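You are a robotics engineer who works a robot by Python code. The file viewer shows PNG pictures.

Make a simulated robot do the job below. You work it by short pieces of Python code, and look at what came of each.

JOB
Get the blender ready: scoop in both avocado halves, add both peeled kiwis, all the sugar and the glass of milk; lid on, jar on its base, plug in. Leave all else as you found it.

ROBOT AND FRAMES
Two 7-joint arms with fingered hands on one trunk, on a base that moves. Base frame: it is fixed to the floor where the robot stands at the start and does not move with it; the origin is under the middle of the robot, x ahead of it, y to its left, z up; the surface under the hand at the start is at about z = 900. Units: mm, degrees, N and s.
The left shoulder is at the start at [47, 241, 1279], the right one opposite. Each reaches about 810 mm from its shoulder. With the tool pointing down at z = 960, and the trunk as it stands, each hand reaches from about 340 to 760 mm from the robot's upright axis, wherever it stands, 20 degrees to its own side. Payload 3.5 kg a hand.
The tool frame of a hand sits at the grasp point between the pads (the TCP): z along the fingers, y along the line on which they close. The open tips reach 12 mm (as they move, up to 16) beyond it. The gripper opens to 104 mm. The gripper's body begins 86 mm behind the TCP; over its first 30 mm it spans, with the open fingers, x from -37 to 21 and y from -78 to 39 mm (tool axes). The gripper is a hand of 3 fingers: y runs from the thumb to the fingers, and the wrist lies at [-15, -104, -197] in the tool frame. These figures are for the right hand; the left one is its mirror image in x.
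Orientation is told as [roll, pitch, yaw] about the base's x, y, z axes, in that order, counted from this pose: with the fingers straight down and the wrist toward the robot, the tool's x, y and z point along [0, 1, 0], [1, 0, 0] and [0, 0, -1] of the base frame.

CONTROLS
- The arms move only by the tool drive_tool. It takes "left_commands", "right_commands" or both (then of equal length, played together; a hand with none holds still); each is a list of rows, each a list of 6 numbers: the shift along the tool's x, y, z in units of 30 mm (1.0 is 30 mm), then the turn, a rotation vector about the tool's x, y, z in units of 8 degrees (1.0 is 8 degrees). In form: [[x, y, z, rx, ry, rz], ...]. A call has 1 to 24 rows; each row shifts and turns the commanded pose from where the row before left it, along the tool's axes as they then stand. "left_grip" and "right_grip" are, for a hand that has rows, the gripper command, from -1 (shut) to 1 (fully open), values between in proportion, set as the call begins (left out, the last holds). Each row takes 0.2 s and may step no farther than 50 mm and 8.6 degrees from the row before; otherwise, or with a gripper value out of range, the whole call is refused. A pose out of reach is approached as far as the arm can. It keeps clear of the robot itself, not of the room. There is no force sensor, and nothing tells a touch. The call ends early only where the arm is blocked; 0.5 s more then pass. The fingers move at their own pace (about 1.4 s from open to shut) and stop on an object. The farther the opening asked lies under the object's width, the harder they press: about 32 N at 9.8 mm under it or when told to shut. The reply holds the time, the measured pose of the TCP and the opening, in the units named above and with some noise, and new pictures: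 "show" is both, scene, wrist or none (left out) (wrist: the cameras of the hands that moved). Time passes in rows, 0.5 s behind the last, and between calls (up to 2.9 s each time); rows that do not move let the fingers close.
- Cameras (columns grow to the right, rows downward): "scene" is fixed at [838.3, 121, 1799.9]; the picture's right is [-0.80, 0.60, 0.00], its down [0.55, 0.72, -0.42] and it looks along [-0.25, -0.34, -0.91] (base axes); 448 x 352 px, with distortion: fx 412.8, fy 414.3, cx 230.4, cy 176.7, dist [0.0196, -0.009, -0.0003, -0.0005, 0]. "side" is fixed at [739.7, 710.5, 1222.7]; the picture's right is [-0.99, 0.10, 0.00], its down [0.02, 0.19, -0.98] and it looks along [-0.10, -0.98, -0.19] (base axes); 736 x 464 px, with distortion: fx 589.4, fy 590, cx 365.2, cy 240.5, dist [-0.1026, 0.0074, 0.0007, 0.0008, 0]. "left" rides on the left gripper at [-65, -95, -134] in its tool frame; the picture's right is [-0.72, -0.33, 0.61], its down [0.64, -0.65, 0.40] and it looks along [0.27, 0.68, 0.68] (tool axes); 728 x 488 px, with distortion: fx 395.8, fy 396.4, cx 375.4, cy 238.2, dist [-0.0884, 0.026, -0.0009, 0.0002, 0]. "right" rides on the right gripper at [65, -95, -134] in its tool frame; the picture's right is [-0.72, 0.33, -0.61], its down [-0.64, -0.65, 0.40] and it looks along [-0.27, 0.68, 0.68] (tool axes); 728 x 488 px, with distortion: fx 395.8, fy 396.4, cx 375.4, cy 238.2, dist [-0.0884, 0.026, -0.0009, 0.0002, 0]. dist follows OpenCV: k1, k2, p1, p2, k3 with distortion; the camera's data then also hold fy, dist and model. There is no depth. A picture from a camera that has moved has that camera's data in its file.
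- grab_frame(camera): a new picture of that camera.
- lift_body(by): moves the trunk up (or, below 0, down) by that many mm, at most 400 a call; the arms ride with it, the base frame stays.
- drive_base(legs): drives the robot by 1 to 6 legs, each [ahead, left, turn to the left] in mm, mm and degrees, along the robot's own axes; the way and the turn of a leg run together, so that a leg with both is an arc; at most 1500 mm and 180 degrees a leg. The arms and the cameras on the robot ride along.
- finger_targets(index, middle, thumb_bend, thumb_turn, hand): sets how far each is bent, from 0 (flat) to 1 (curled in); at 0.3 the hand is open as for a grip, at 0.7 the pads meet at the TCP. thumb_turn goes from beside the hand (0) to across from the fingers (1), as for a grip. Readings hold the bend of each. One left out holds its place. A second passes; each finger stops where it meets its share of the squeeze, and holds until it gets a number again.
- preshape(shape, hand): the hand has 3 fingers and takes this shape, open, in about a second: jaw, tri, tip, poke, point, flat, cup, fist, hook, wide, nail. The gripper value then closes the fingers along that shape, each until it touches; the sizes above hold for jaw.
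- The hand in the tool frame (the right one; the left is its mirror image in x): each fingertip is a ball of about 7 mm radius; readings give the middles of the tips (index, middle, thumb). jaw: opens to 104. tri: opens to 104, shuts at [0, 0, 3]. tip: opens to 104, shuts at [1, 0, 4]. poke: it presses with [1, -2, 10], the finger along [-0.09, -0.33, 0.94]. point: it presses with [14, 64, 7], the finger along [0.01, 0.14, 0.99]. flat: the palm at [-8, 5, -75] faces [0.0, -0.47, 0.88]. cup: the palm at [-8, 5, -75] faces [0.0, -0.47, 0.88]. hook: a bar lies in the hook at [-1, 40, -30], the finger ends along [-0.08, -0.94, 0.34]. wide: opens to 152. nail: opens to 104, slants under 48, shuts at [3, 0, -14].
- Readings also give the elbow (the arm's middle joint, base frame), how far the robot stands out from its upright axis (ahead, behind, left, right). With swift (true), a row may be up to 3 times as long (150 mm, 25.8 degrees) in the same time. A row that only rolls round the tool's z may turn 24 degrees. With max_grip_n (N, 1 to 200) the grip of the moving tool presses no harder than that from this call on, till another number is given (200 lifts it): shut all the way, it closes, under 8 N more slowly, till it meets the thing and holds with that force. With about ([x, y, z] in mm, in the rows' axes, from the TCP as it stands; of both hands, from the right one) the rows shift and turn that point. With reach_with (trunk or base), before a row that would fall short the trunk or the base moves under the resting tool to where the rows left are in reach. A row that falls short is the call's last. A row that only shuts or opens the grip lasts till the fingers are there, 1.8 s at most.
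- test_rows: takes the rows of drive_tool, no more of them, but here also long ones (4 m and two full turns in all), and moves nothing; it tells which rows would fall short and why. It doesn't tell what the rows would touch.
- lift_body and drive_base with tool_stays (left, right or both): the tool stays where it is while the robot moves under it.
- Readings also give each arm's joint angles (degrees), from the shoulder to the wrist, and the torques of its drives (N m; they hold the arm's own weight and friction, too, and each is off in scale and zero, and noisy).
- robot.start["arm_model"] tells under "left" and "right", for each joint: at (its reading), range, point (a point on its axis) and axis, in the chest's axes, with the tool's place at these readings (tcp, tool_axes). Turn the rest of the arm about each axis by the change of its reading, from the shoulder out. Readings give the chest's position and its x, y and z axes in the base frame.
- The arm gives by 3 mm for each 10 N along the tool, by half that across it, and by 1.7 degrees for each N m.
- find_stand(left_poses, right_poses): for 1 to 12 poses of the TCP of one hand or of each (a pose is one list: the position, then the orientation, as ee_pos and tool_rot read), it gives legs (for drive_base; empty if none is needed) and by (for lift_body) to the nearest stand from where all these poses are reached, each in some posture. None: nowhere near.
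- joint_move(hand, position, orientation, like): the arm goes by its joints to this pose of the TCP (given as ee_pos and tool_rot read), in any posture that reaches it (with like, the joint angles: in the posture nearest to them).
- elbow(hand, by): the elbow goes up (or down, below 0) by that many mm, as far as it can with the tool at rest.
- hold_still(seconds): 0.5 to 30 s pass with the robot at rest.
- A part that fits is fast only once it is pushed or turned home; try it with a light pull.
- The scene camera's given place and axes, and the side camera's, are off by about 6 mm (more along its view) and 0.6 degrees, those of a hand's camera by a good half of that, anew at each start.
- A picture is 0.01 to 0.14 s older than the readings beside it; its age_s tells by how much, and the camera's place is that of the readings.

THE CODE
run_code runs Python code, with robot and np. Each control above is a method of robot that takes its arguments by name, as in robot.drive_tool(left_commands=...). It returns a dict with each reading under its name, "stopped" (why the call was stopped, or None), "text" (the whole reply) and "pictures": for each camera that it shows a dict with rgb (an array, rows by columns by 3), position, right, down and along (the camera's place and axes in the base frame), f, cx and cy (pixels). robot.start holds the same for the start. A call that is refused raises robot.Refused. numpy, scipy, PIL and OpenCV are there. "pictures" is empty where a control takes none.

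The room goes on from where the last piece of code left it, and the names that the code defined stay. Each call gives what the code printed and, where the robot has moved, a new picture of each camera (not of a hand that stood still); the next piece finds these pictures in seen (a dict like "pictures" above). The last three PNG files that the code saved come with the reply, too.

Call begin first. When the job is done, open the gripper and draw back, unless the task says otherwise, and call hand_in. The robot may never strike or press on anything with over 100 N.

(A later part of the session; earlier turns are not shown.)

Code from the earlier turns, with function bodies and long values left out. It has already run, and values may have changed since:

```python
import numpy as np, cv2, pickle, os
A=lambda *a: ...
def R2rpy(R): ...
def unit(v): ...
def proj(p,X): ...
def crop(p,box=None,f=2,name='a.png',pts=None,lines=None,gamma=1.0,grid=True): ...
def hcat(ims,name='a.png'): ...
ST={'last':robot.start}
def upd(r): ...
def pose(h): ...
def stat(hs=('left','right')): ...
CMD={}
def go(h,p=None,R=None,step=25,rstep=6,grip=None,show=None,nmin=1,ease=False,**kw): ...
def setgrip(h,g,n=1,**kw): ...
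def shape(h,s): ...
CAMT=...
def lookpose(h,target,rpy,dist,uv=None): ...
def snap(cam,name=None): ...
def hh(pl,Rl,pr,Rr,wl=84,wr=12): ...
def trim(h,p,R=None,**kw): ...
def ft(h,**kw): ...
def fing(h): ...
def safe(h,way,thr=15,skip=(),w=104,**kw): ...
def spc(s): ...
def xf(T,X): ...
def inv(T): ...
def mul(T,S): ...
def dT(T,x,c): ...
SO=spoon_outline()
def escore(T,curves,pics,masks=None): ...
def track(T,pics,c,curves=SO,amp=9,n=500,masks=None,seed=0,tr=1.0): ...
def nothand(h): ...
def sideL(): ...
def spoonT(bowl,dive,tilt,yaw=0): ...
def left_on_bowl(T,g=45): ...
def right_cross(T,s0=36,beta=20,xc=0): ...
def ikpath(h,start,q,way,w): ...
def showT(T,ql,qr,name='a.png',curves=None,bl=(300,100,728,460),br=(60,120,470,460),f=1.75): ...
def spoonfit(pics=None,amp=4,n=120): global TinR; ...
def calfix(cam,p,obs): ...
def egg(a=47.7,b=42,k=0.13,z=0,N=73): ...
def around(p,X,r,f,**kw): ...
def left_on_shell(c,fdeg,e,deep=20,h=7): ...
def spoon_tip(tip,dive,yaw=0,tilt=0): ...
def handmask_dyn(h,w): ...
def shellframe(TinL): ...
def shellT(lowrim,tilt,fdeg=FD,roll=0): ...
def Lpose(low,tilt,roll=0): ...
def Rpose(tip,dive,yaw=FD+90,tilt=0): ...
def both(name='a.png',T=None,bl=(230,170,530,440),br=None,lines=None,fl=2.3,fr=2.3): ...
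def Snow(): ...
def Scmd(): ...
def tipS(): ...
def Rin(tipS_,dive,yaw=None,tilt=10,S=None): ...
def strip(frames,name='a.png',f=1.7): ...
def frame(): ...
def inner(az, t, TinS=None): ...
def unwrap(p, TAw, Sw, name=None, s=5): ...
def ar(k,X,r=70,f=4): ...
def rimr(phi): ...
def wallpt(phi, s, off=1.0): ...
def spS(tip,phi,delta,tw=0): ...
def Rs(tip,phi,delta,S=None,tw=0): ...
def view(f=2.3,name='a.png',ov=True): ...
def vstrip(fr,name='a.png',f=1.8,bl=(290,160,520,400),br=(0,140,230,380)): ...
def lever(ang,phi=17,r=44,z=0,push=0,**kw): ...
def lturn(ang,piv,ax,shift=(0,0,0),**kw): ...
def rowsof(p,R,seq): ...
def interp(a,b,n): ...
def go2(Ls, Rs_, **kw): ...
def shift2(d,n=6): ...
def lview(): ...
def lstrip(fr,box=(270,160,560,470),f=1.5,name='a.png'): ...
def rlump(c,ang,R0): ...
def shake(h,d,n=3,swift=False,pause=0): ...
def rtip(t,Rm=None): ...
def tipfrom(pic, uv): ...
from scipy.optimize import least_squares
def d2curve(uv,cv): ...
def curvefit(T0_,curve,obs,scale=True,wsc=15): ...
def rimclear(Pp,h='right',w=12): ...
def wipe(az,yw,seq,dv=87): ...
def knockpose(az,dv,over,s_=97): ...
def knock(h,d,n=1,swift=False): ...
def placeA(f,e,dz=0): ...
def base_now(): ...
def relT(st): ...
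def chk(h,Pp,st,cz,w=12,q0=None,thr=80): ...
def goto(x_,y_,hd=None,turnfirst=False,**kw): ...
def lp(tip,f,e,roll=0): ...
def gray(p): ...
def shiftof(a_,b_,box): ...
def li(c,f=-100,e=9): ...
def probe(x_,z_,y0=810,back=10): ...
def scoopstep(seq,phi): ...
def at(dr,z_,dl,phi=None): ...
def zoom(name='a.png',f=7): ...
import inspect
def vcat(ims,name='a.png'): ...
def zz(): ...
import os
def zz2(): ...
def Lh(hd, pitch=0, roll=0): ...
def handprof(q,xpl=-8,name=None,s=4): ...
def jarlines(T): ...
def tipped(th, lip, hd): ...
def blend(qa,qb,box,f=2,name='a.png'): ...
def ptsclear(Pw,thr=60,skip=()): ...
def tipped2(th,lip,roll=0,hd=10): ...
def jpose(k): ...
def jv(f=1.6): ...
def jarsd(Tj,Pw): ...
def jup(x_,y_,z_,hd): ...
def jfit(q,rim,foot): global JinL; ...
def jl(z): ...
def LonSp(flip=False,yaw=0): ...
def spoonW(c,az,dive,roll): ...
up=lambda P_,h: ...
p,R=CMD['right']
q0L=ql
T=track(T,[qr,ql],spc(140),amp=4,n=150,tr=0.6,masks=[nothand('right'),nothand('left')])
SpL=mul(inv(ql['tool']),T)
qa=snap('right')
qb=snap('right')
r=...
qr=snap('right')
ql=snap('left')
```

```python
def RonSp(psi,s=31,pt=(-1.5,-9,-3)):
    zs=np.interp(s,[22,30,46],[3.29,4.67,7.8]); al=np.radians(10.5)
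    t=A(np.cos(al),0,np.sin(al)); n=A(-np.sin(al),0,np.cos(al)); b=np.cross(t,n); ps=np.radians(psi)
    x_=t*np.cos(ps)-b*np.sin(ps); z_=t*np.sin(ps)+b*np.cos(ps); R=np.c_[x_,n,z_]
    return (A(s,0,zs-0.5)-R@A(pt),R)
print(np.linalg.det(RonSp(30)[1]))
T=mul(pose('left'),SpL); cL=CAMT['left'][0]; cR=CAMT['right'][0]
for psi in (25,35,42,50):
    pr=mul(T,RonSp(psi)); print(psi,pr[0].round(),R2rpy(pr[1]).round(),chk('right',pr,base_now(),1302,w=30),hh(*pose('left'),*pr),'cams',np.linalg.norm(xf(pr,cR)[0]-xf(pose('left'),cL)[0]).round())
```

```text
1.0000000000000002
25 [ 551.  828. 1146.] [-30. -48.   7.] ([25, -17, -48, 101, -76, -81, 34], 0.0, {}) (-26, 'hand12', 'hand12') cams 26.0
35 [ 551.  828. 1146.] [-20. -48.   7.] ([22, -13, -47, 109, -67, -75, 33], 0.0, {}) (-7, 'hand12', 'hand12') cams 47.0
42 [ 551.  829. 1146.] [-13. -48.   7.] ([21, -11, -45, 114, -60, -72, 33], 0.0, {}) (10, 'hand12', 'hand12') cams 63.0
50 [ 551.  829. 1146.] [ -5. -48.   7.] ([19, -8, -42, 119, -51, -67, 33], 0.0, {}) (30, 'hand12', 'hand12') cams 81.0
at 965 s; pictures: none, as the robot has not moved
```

```python
r=robot.finger_targets(index=0.5,middle=0.5,thumb_bend=0.63,thumb_turn=1,hand='right'); upd(r); print(r['right_fingertips'],r['right_bend'])
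RS=RonSp(43,27); pr=mul(T,RS)
pre=(pr[0]-pr[1][:,2]*45-pr[1][:,1]*5,pr[1]); pre2=(pre[0]-T[1][:,0]*50-pr[1][:,2]*10,pr[1])
mn=min(hh(*pose('left'),p_,R_)[0] for p_,R_ in interp(CMD['right'],pre2,12)+interp(pre2,pre,4)); print(mn)
safe('right',[pre2,pre],thr=15,w=30,step=15,rstep=5)
stat('right')
qr=snap('right'); ql=snap('left')
T=track(mul(ql['tool'],SpL),[qr,ql],spc(140),amp=3,n=120,tr=0.6,masks=[nothand('right'),nothand('left')]); SpL=mul(inv(ql['tool']),T); ln=[xf(T,c) for c in SO]
hcat([crop(qr,(130,160,460,400),2,None,gamma=.6,lines=ln),crop(ql,(400,20,728,260),2,None,gamma=.7,lines=ln)],'a.png')
```

```text
[[5.8, 31.0, 3.6], [-10.4, 32.7, 4.2], [0.2, -17.1, 3.5]] [0.51, 0.5, 0.63, 1.0]
53
right at [ 510.4  828.7 1173.9] [-11.1 -48.5   6.6] w 35.3 err [-1.2  -1.89 -0.19] [ 0.29  0.01 -0.03]
right [510.4, 828.7, 1173.9] [-11.1, -48.5, 6.6] w 35.3 q [35.0, -1.1, -59.5, 122.7, -52.2, -95.3, 38.7] elb [281.8, 612.4, 1047.1]
t 970.3 base [40.3, 787.4, 7.4] chest [66.0, 794.7, 1299.6]
edgefit n 182 med px 0.45
score 7.51
at 970 s; pictures: scene, right, side, a.png
```

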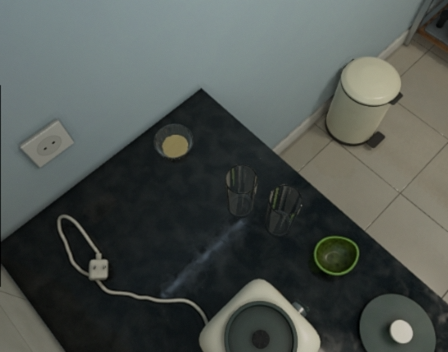

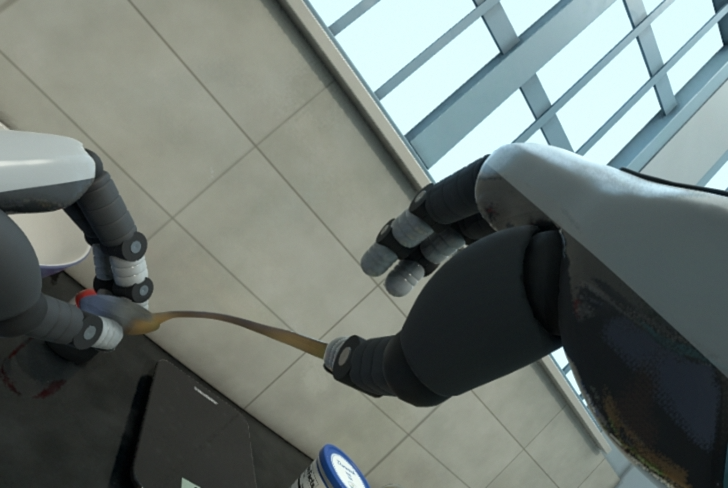

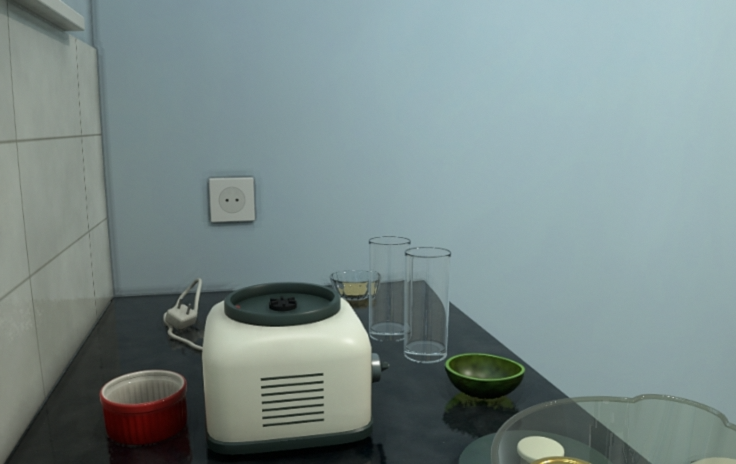

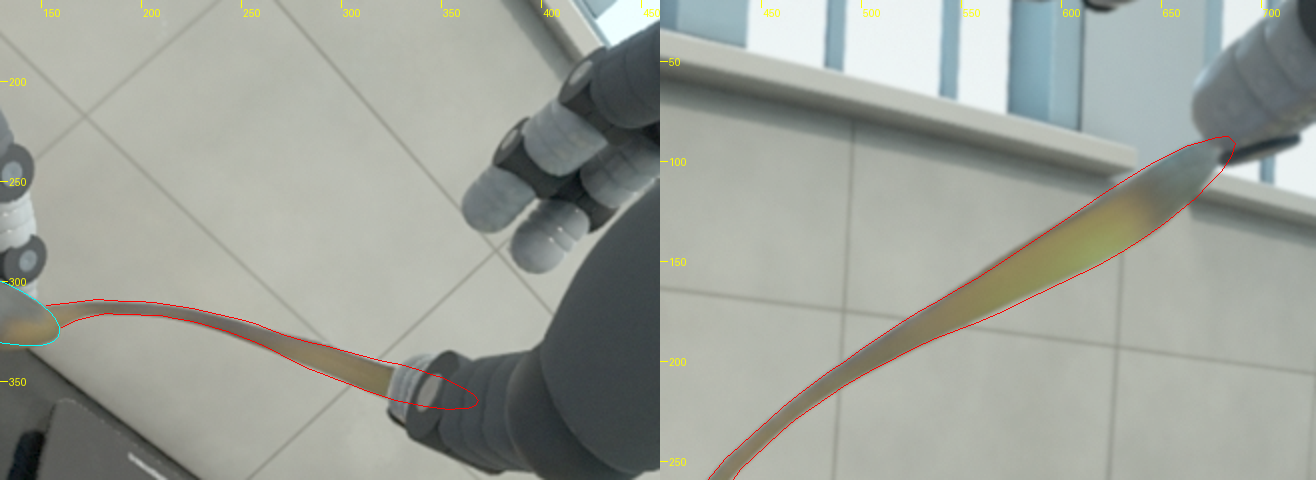

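```python
pr=mul(T,RS); off=-pr[1][:,1]*5
go('right',pr[0]+off-pr[1][:,2]*20,pr[1],step=10); go('right',pr[0]+off,pr[1],step=6); trim('right',pr[0]+off)
qr=snap('right'); ql=snap('left')
T=track(mul(ql['tool'],SpL),[qr,ql],spc(140),amp=2,n=100,tr=0.5,masks=[nothand('right'),nothand('left')]); ln=[xf(T,c) for c in SO]
print('handle pt in right tool',xf(mul(inv(qr['tool']),T),A(27,0,3.6))[0], hh(*pose('left'),*pose('right')))
hcat([crop(qr,(230,200,460,400),3,None,gamma=.6,lines=ln),crop(ql,(498,0,728,200),3,None,gamma=.7,lines=ln)],'a.png')
```

```text
right at [ 525.1  826.8 1163. ] [-11.2 -49.3   6. ] w 35.3 err [ 0.36 -3.19  1.33] [0.23 0.07 0.03]
right at [ 540.   825.3 1150.5] [-11.2 -49.3   6. ] w 35.3 err [ 0.05 -2.33  1.6 ] [0.23 0.07 0.03]
right at [ 539.3  828.5 1148.9] [-11.1 -49.4   6. ] w 35.3 err [-0.6  -1.45  1.6 ] [ 0.31 -0.02  0.1 ]
edgefit n 166 med px 0.83
score 6.59
handle pt in right tool [  1.36 -10.85  -8.51] (16, 'hand12', 'hand12')
at 973 s; pictures: scene, right, side, a.png
```

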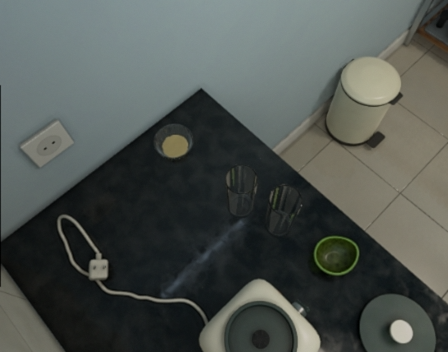

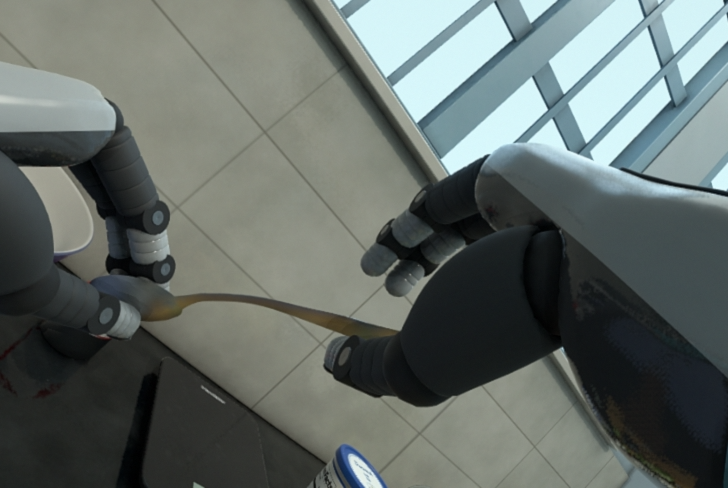

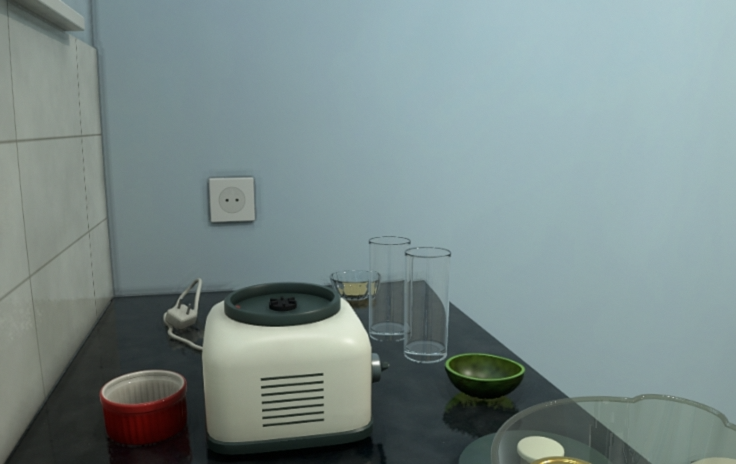

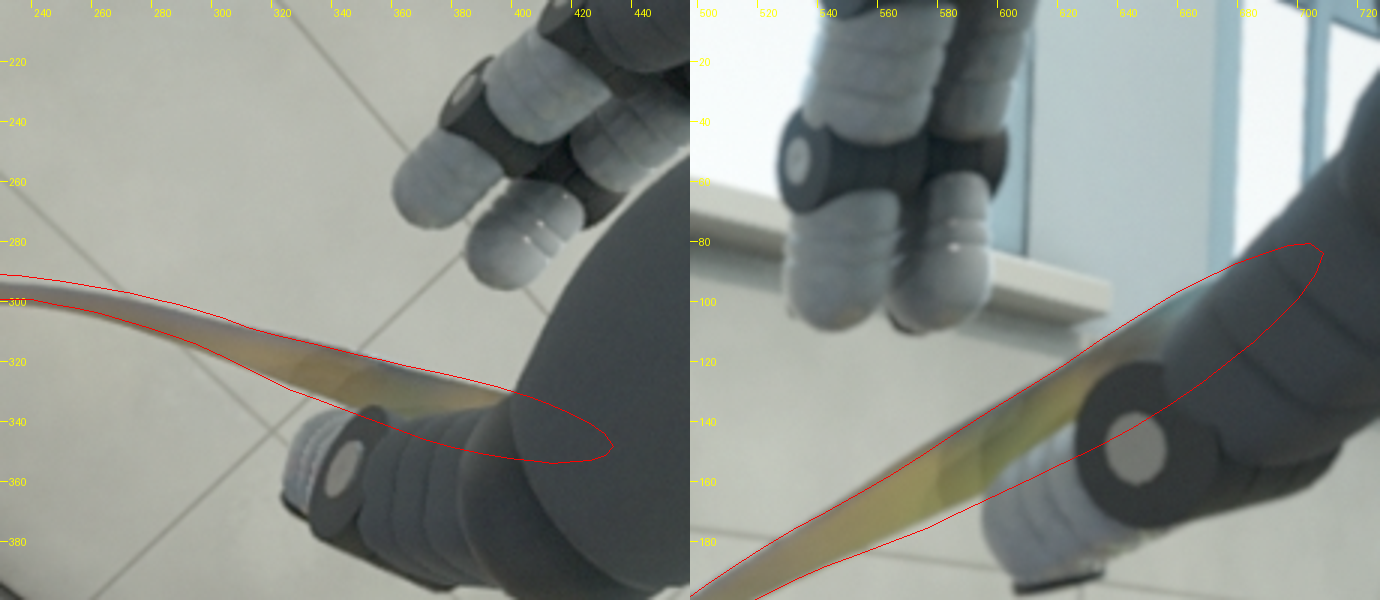

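```python
T=mul(ql['tool'],SpL); ln=[xf(T,c) for c in SO]
print('handle pt in right tool',xf(mul(inv(qr['tool']),T),A(27,0,3.6))[0])
ftp=xf(qr['tool'],A(ST['last']['right_fingertips']))
hcat([crop(qr,(230,200,460,400),3,None,gamma=.6,lines=ln,pts=ftp),crop(ql,(498,0,728,200),3,None,gamma=.7,lines=ln,pts=ftp)],'a.png')
```

```text
handle pt in right tool [-2.82 -3.32 -1.71]
at 973 s; pictures: a.png
```

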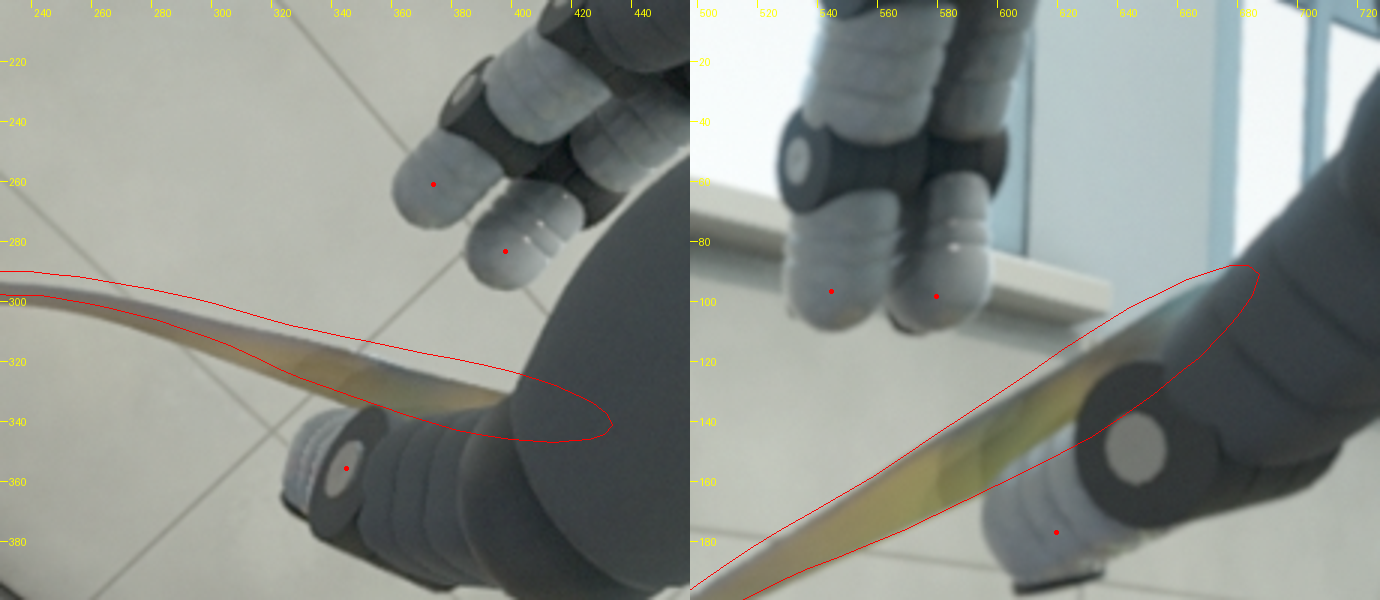

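```python
p,R=CMD['right']; go('right',p+R@A(-2.2,3.5,2.0),R,step=3,max_grip_n=16)
r=robot.finger_targets(index=0.69,middle=0.69,hand='right'); upd(r); print(r['right_fingertips'],r['right_bend'])
qa=snap('left'); qra=snap('right')
r=robot.finger_targets(index=0.85,middle=0.85,hand='right'); upd(r); print(r['right_fingertips'],r['right_bend'])
r=robot.hold_still(seconds=0.8); upd(r); print(r['right_fingertips'],r['right_bend'],r['right_gripper_width'])
qr=snap('right'); ql=snap('left')
vcat([hcat([crop(qra,(230,230,460,400),3,None,gamma=.6),crop(qa,(498,40,728,210),3,None,gamma=.7)],'/tmp/x.png'),hcat([crop(qr,(230,230,460,400),3,None,gamma=.6),crop(ql,(498,40,728,210),3,None,gamma=.7)],'/tmp/x.png')]); os.remove('/tmp/x.png')
```

```text
right at [ 544.2  826.9 1149.7] [-11.2 -49.3   6.1] w 35.3 err [ 0.61 -0.88  0.73] [0.23 0.07 0.13]
[[7.3, 12.1, 5.0], [-11.1, 9.7, 3.8], [0.2, -17.1, 3.5]] [0.64, 0.67, 0.63, 1.0]
[[4.6, -5.0, -4.1], [-9.9, -8.9, -6.7], [-1.0, -19.5, 4.0]] [0.75, 0.77, 0.68, 1.0]
[[4.7, -6.0, -4.5], [-9.9, -8.9, -6.7], [-1.0, -19.5, 4.0]] [0.76, 0.77, 0.68, 1.0] 2.6
at 977 s; pictures: scene, right, side, a.png
```

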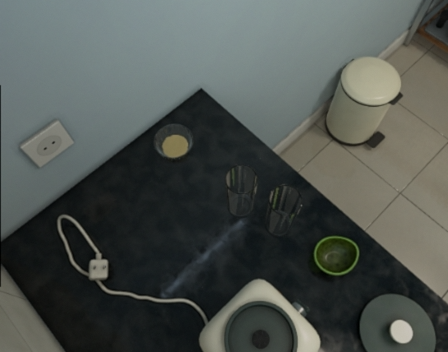

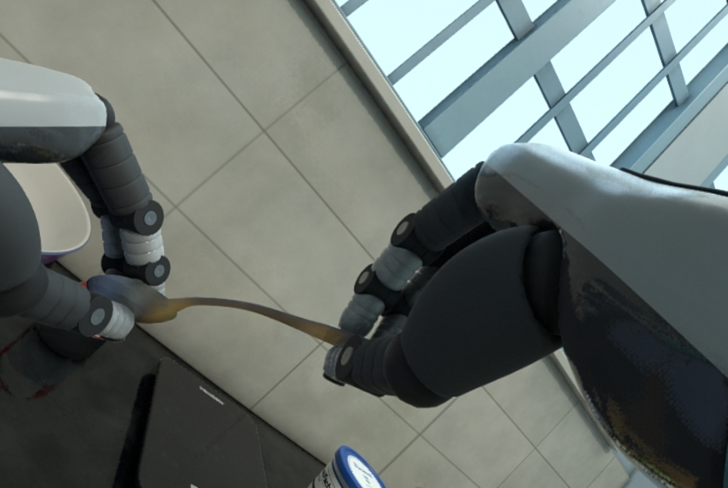

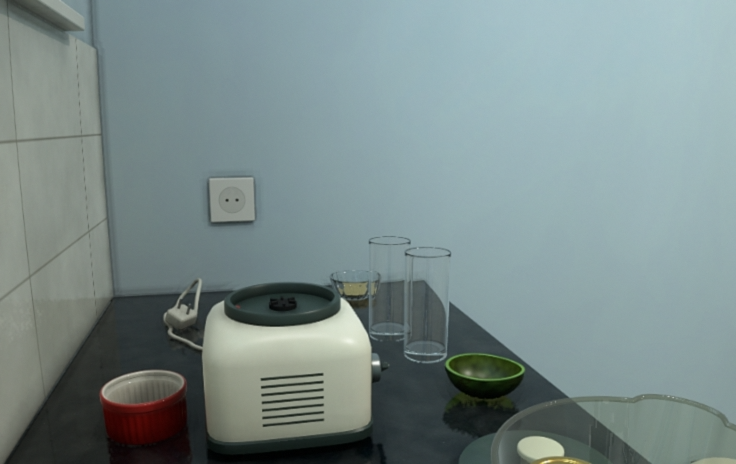

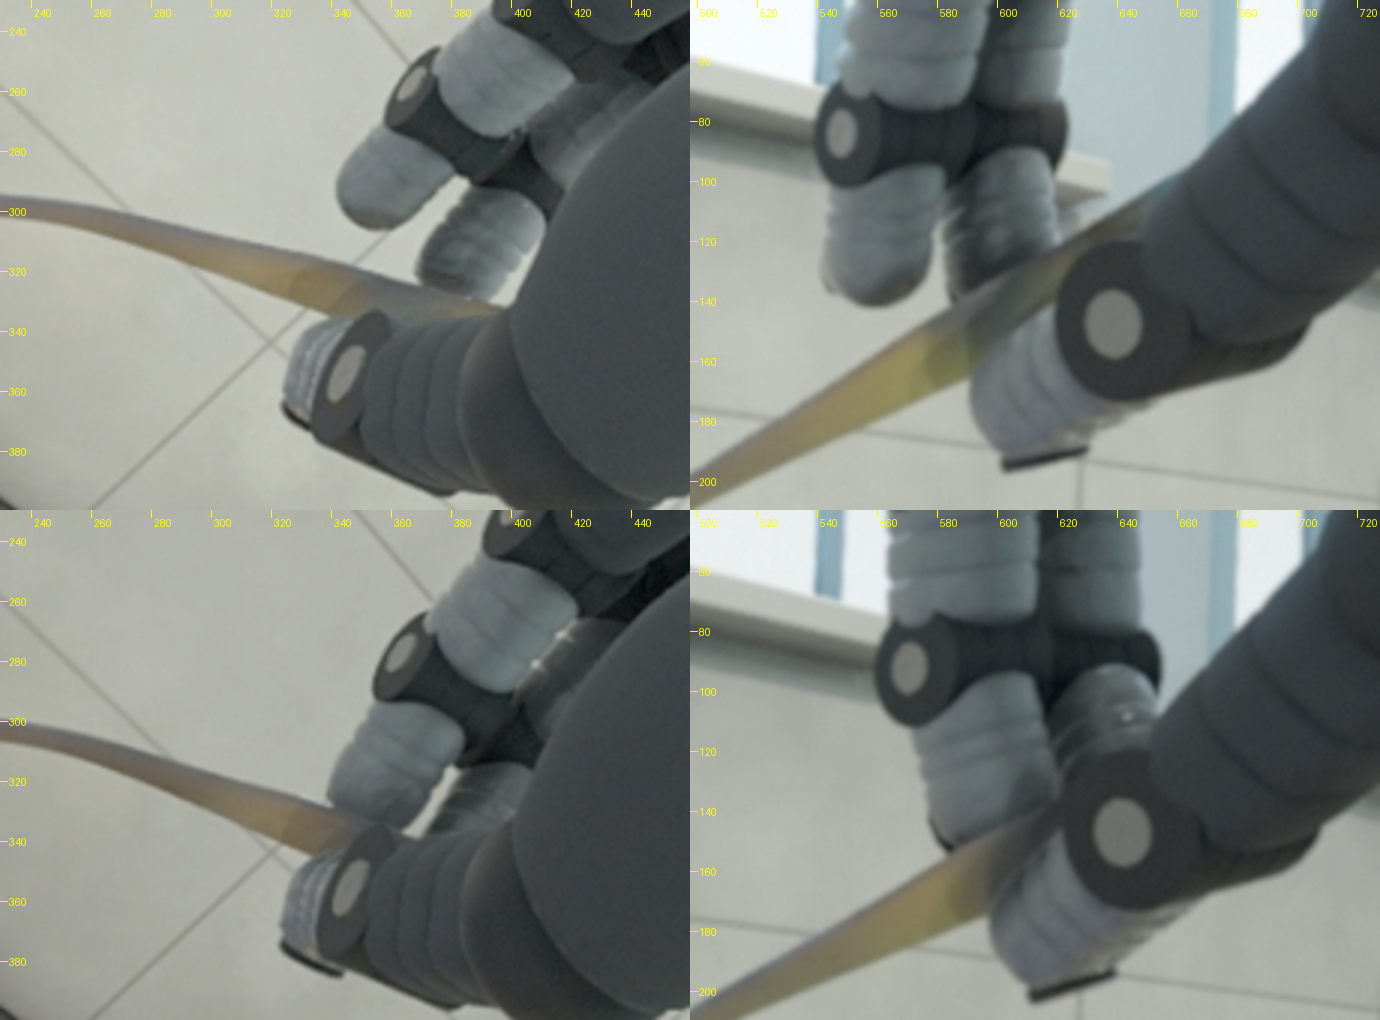

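```python
qa=snap('right')
setgrip('left',9/52-1,2); r=ST['last']; print(r['right_fingertips'],r['left_gripper_width'])
qb=snap('right')
setgrip('left',20/52-1,2); r=ST['last']; print(r['right_fingertips'],r['left_gripper_width'])
qc=snap('right')
hcat([blend(qa,qb,(60,200,460,420),1.8,None),crop(qc,(60,200,460,420),1.8,None,gamma=.7)],'a.png')
```

```text
left at [ 581.5  896.9 1070.3] [-61.6 -38.5  16.9] w 7.2 err [ 0.15  0.61 -1.71] [ 0.03 -0.31  0.29]
[[5.1, -8.6, -8.5], [-10.0, -10.1, -8.0], [0.0, -20.4, 2.2]] 7.2
left at [ 581.5  897.  1070.1] [-61.3 -38.4  16.7] w 20.3 err [ 0.15  0.71 -1.91] [ 0.22 -0.15  0.28]
[[4.5, -7.8, -8.0], [-9.6, -9.1, -8.1], [-0.3, -19.6, 4.3]] 20.3
at 979 s; pictures: scene, left, side, a.png
```

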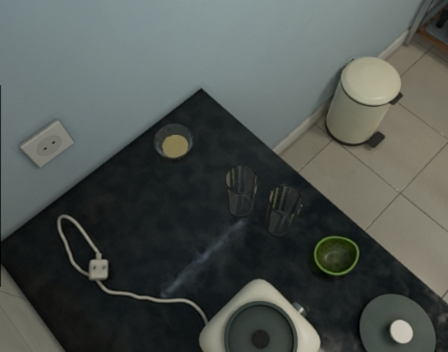

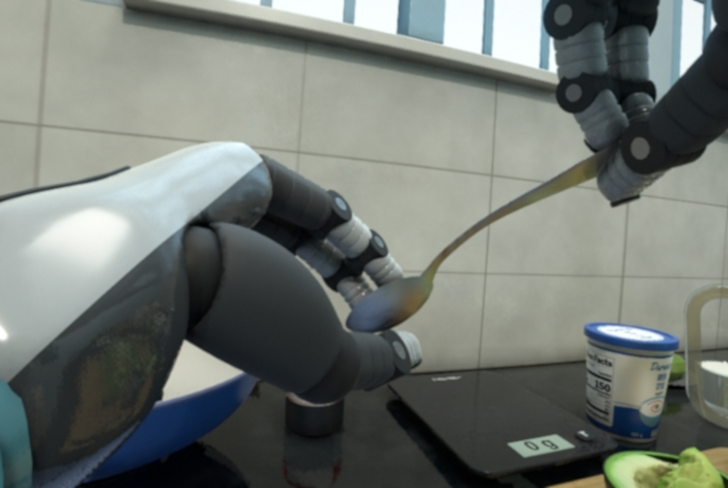

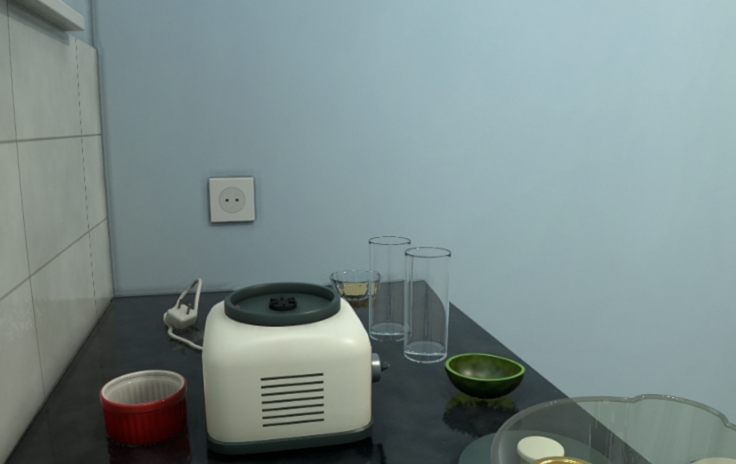

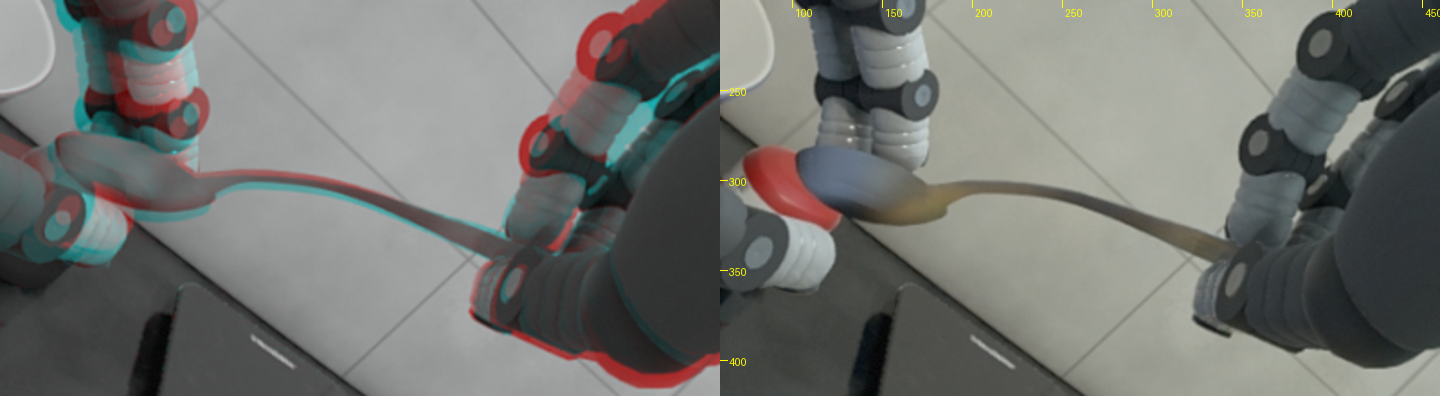

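```python
p,R=CMD['left']; t0=A(ST['last']['left_joint torques'])
go('left',p-R[:,1]*20,R,step=5); r=ST['last']; print(A(r['left_joint torques'])-t0,r['right_fingertips'],r['left_fingertips']); qd=snap('right')
go('left',p,R,step=8); qe=snap('right'); r=ST['last']; print(r['right_fingertips'])
setgrip('left',40/52-1,1)
go('left',p-R[:,2]*70,R,step=15)
TinR=mul(inv(pose('right')),mul(pose('left'),(A(0,0,70),np.eye(3))) if 0 else T)
T,ps=spoonfit('both',amp=6,n=300); ln=[xf(T,c) for c in SO]; print('axis',TinR[1][:,0])
vcat([hcat([blend(qc,qd,(60,200,460,420),1.8,None),blend(qc,qe,(60,200,460,420),1.8,None)],'/tmp/x.png'),hcat([crop(ps[0],(60,200,460,420),1.8,None,gamma=.7,lines=ln),crop(ps[1],(328,190,728,410),1.8,None,gamma=.7,lines=ln)],'/tmp/x.png')]); os.remove('/tmp/x.png')
```

```text
left at [ 565.8  891.9 1058.8] [-61.5 -38.5  16.9] w 20.4 err [-0.48  0.08 -0.84] [ 0.1  -0.29  0.36]
[-0.26 -0.08 -0.64  0.22  0.04 -0.01  0.03] [[4.1, -10.3, -9.4], [-9.7, -9.5, -7.6], [0.2, -21.7, 3.2]] [[-9.0, 17.2, 3.6], [9.2, 16.6, 3.1], [0.1, -17.9, 3.6]]
left at [ 580.1  897.2 1073.6] [-61.4 -38.4  16.9] w 19.7 err [-1.25  0.91  1.59] [ 0.15 -0.17  0.42]
[[4.8, -9.1, -9.4], [-9.6, -8.8, -8.2], [0.4, -18.5, 4.1]]
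left at [ 580.   897.2 1073.6] [-61.4 -38.4  16.9] w 39.1 err [-1.35  0.91  1.59] [ 0.15 -0.17  0.42]
left at [ 543.2  949.4 1097.8] [-61.4 -38.4  16.9] w 39.0 err [-0.83  0.01 -0.45] [ 0.15 -0.17  0.42]
tip in tool [ 99.11 -29.8   93.41] normal [0.2  0.98 0.06] grip at [30.86 -3.09 10.73] score 6.5
axis [ 0.71 -0.19  0.68]
at 984 s; pictures: scene, left, side, a.png
```

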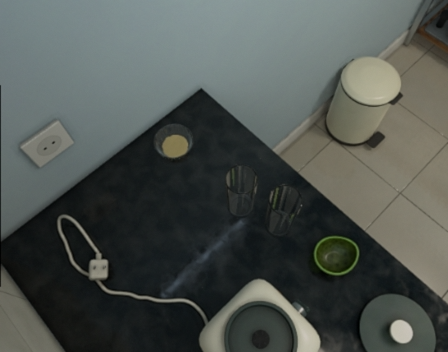

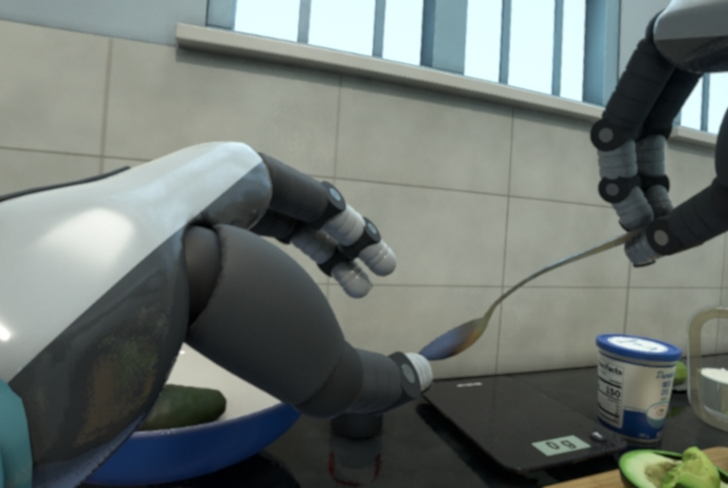

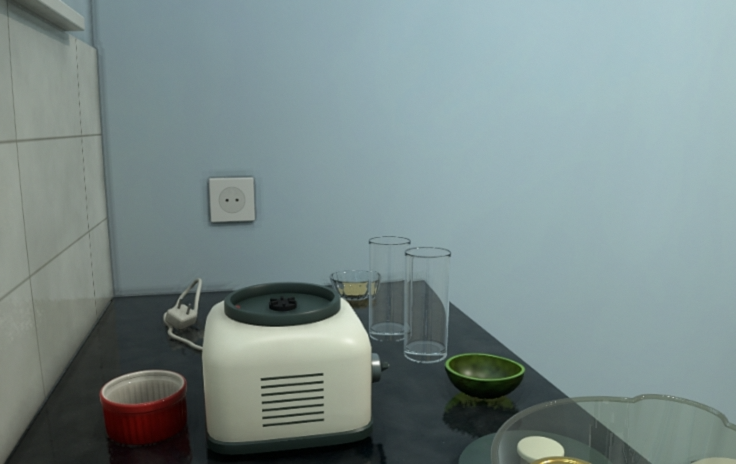

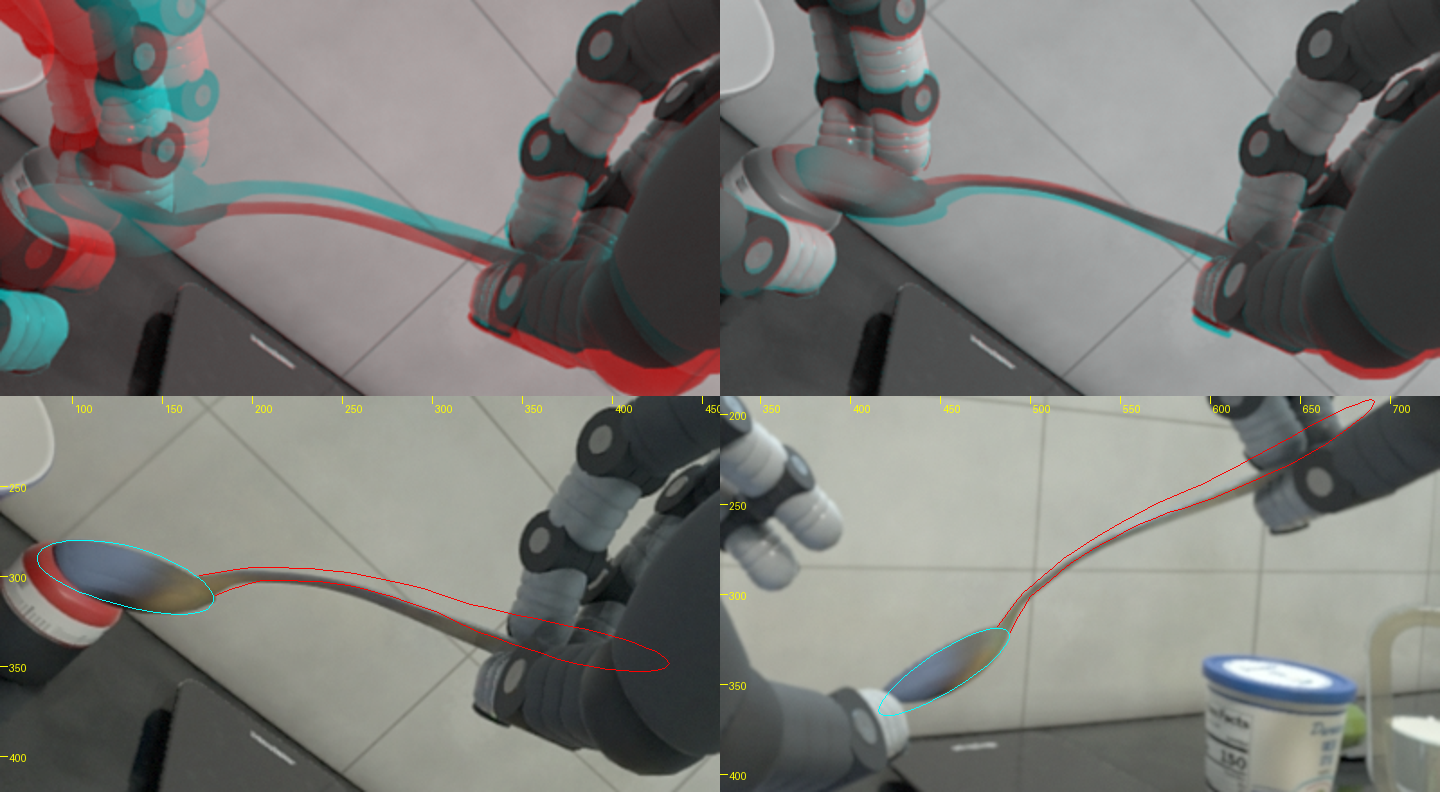

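```python
p,R=CMD['left']; go('left',p+R@A(25,-10,-10),R,step=15)
qr=snap('right'); ql=snap('left'); ms=[nothand('right'),nothand('left')]
import io,contextlib
best=None
for ro in (-20,-10,0,10):
    T0=inv(RonSp(43,27,(-1.5,-15,-6))); T0=dT(mul(qr['tool'],T0),A(0,0,0,ro,-5,0),spc(27))
    with contextlib.redirect_stdout(io.StringIO()):
        Tt=track(T0,[qr,ql],spc(27),amp=7,n=300,tr=1.0,masks=ms)
    s=escore(Tt,SO,[qr,ql],ms); print(ro,s)
    if best is None or s>best[0]: best=(s,Tt)
T=best[1]; TinR=mul(inv(qr['tool']),T); print('tip',xf(TinR,A(168,0,7.7))[0],'axis',TinR[1][:,0],'normal',TinR[1][:,2],'handle pt',xf(TinR,A(27,0,3.6))[0])
ln=[xf(T,c) for c in SO]
hcat([crop(qr,(60,200,460,420),1.8,None,gamma=.7,lines=ln),crop(ql,(328,160,728,380),1.8,None,gamma=.7,lines=ln)],'a.png')
```

```text
left at [ 538.3  971.2 1077.4] [-61.5 -38.4  16.8] w 39.0 err [-2.49  1.16 -1.14] [ 0.07 -0.2   0.26]
-20 6.1947446380838675
-10 7.419820851117904
0 7.379892650502599
10 7.472682555555983
tip [ 96.8  -26.84  96.31] axis [ 0.65 -0.08  0.76] normal [0.12 0.99 0.  ] handle pt [  5.24 -19.77 -10.77]
at 985 s; pictures: scene, left, side, a.png
```

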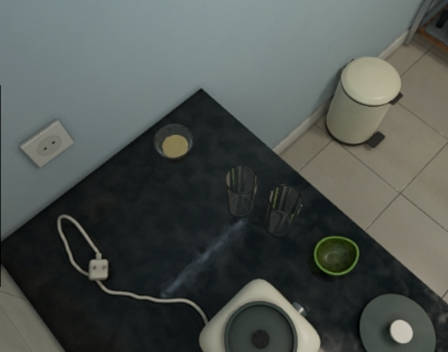

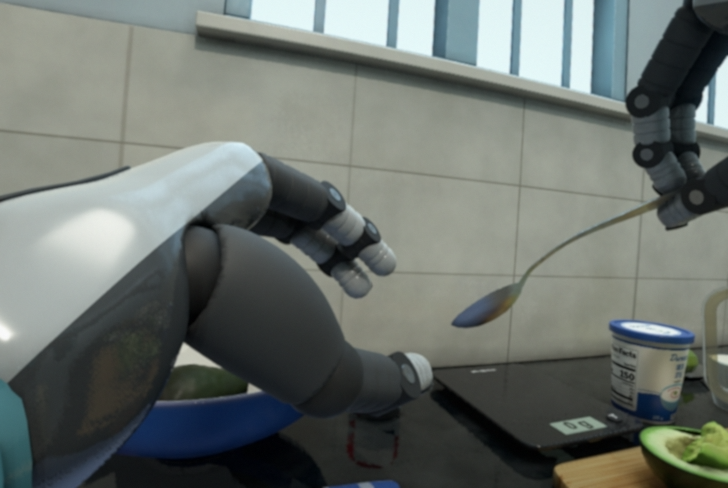

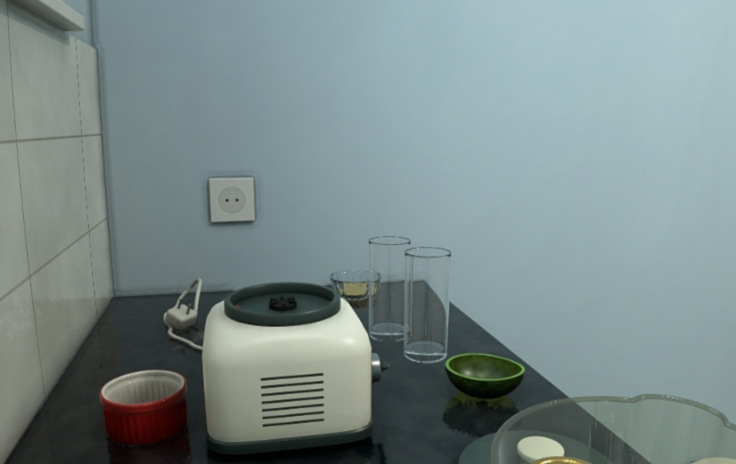

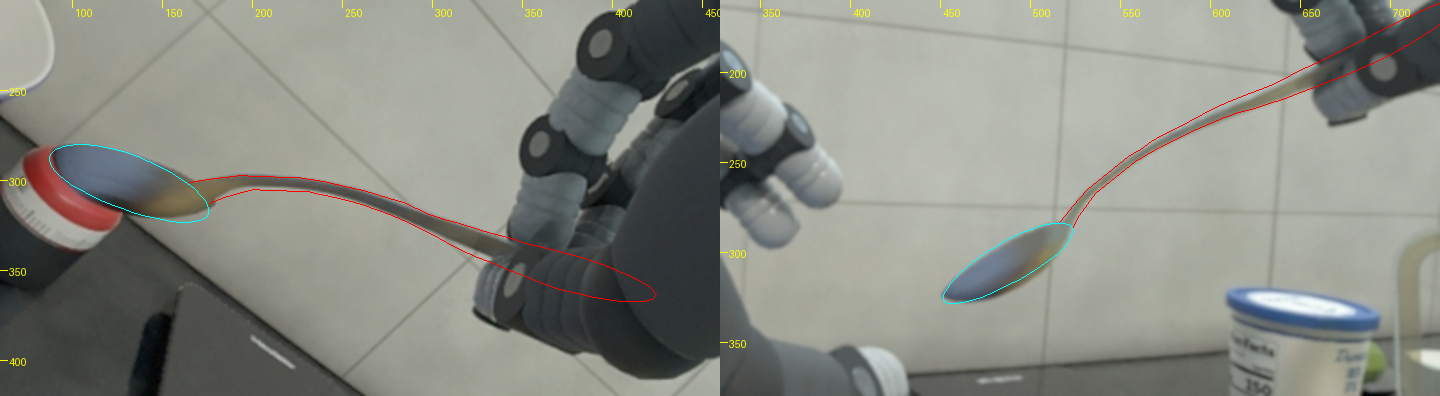

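```python
bc=xf(T,A(120,0,8))[0]
for rpy in ([-30,20,0],[-40,10,0],[-30,10,-20]):
    pl=lookpose('left',bc,rpy,270,(540,200)); c,M=CAMT['left']; cam=pl[0]+pl[1]@c
    print(rpy,pl[0].round(),'view dir in spoon',(T[1].T@unit(cam-bc)).round(2),chk('left',pl,base_now(),1300,w=40),hh(*pl,*pose('right')))
pl=lookpose('left',bc,[-30,20,0],270,(540,200))
safe('left',[(CMD['left'][0]+A(0,20,60),CMD['left'][1]),pl],thr=15,w=40)
qr=snap('right'); ql2=snap('left'); ln=[xf(T,c) for c in SO]; uv=proj(ql2,bc)[0]
crop(ql2,(uv[0]-110,uv[1]-110,uv[0]+190,uv[1]+110),4,'a.png',gamma=.7,lines=ln)
```

```text
[-30, 20, 0] [ 536. 1003. 1136.] view dir in spoon [-0.42  0.76  0.5 ] ([79, 44, -63, 91, 87, -76, 51], 0.0, {}) (117, 'hand11', 'hand12')
[-40, 10, 0] [ 524. 1007. 1107.] view dir in spoon [-0.34  0.89  0.31] ([70, 55, -65, 103, 87, -54, 51], 0.0, {}) (115, 'hand11', 'hand12')
[-30, 10, -20] [ 572. 1013. 1128.] view dir in spoon [-0.28  0.81  0.51] ([95, 41, -90, 74, 115, -60, 12], 0.0, {}) (157, 'hand8', 'hand8')
left at [ 535.7 1004.8 1136. ] [-30.2  20.2   0.1] w 39.0 err [-0.12  1.39 -0.1 ] [-0.19  0.2   0.17]
at 988 s; pictures: scene, left, side, a.png
```

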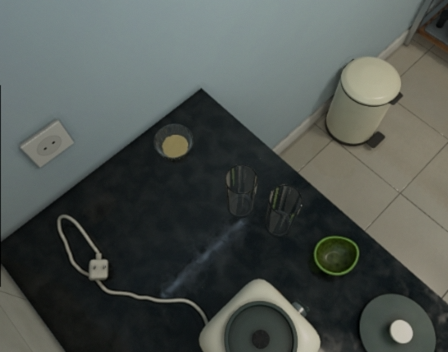

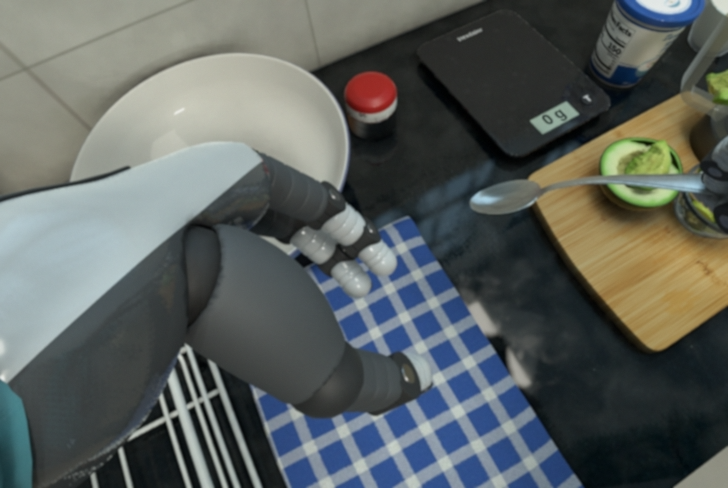

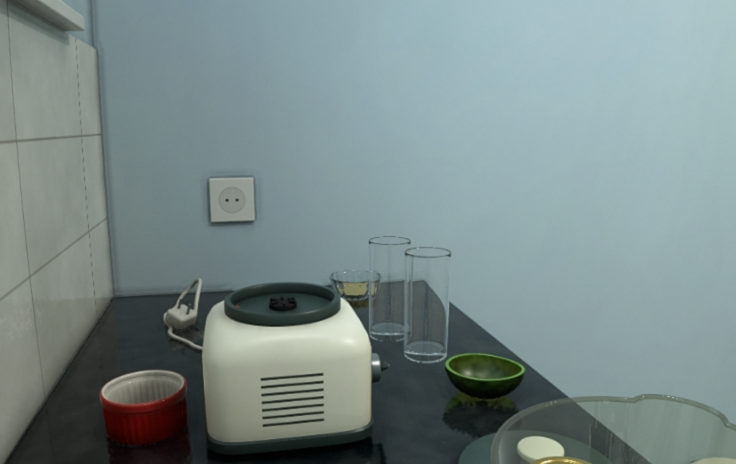

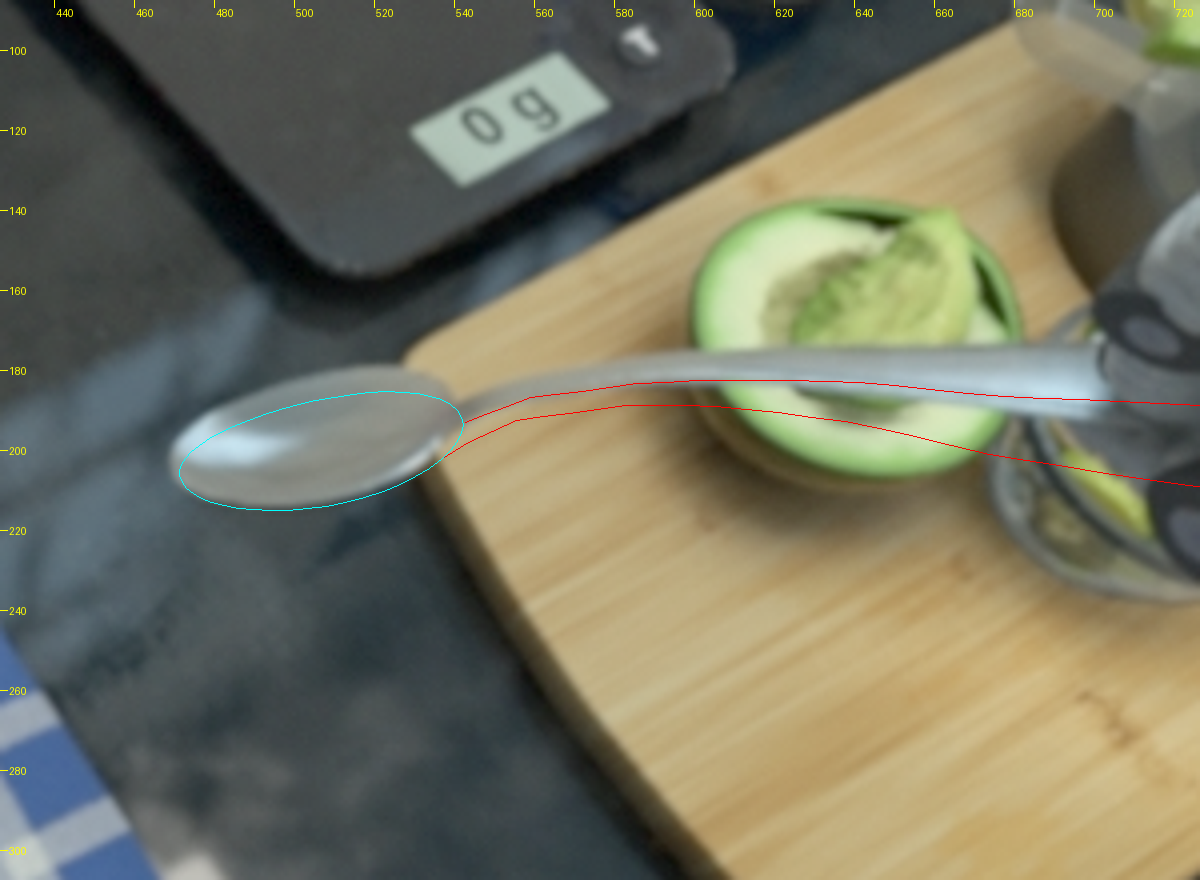

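```python
hc=np.c_[np.linspace(5,112,60),np.zeros(60),np.interp(np.linspace(5,112,60),[3,8,22,30,46,54,70,78,94,102,118],[1.36,1.8,3.3,4.67,7.8,10.15,13.8,14.84,15.12,14.38,9])]
def dense(c,n=8):
    t=np.linspace(0,len(c)-1,len(c)*n); return np.c_[[np.interp(t,np.arange(len(c)),c[:,k]) for k in range(3)]].T
rimS=dense(SO[1]); 
def sfit(T0,obs):
    def f_(v):
        Tt=dT(T0,v,spc(100)); return np.concatenate([d2curve(np.array(uv,float),proj(q,xf(Tt,cv))) for q,cv,uv in obs]+[v*0.02])
    s=least_squares(f_,np.zeros(6),loss='soft_l1'); print(s.x.round(1),np.sqrt(np.mean(s.fun**2)).round(2)); return dT(T0,s.x,spc(100))
T=sfit(T,[(ql2,rimS,[(468.8,202),(473,193),(485,185.5),(503,180),(520,178.5),(535,182),(530,204),(515,210.5),(495,213.5),(478,211)]),
 (ql2,hc,[(560,184.5),(580,180.5),(605,179),(640,179.5),(670,181),(698,182.5)]),
 (qr,rimS,[(90,286),(100,280),(120,280.5),(140,286),(160,296)]),
 (qr,hc,[(200,300),(225,301),(250,306),(280,316),(310,328),(335,336)])])
TinR=mul(inv(qr['tool']),T); print('tip',xf(TinR,A(168,0,7.7))[0],'axis',TinR[1][:,0],'normal',TinR[1][:,2],'handle pt',xf(TinR,A(27,0,3.6))[0])
ln=[xf(T,c) for c in SO]
hcat([crop(qr,(60,220,400,380),2.2,None,gamma=.7,lines=ln),crop(ql2,(428,120,728,280),2.2,None,gamma=.7,lines=ln)],'a.png'); qref=qr
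```

```text
[ 3.5 -0.8  1.2 -2.2 -4.3  7.7] 0.97
tip [ 98.31 -23.72  96.18] axis [ 0.69 -0.08  0.72] normal [ 0.22  0.97 -0.1 ] handle pt [ -0.06 -16.26  -4.65]
at 988 s; pictures: a.png
```

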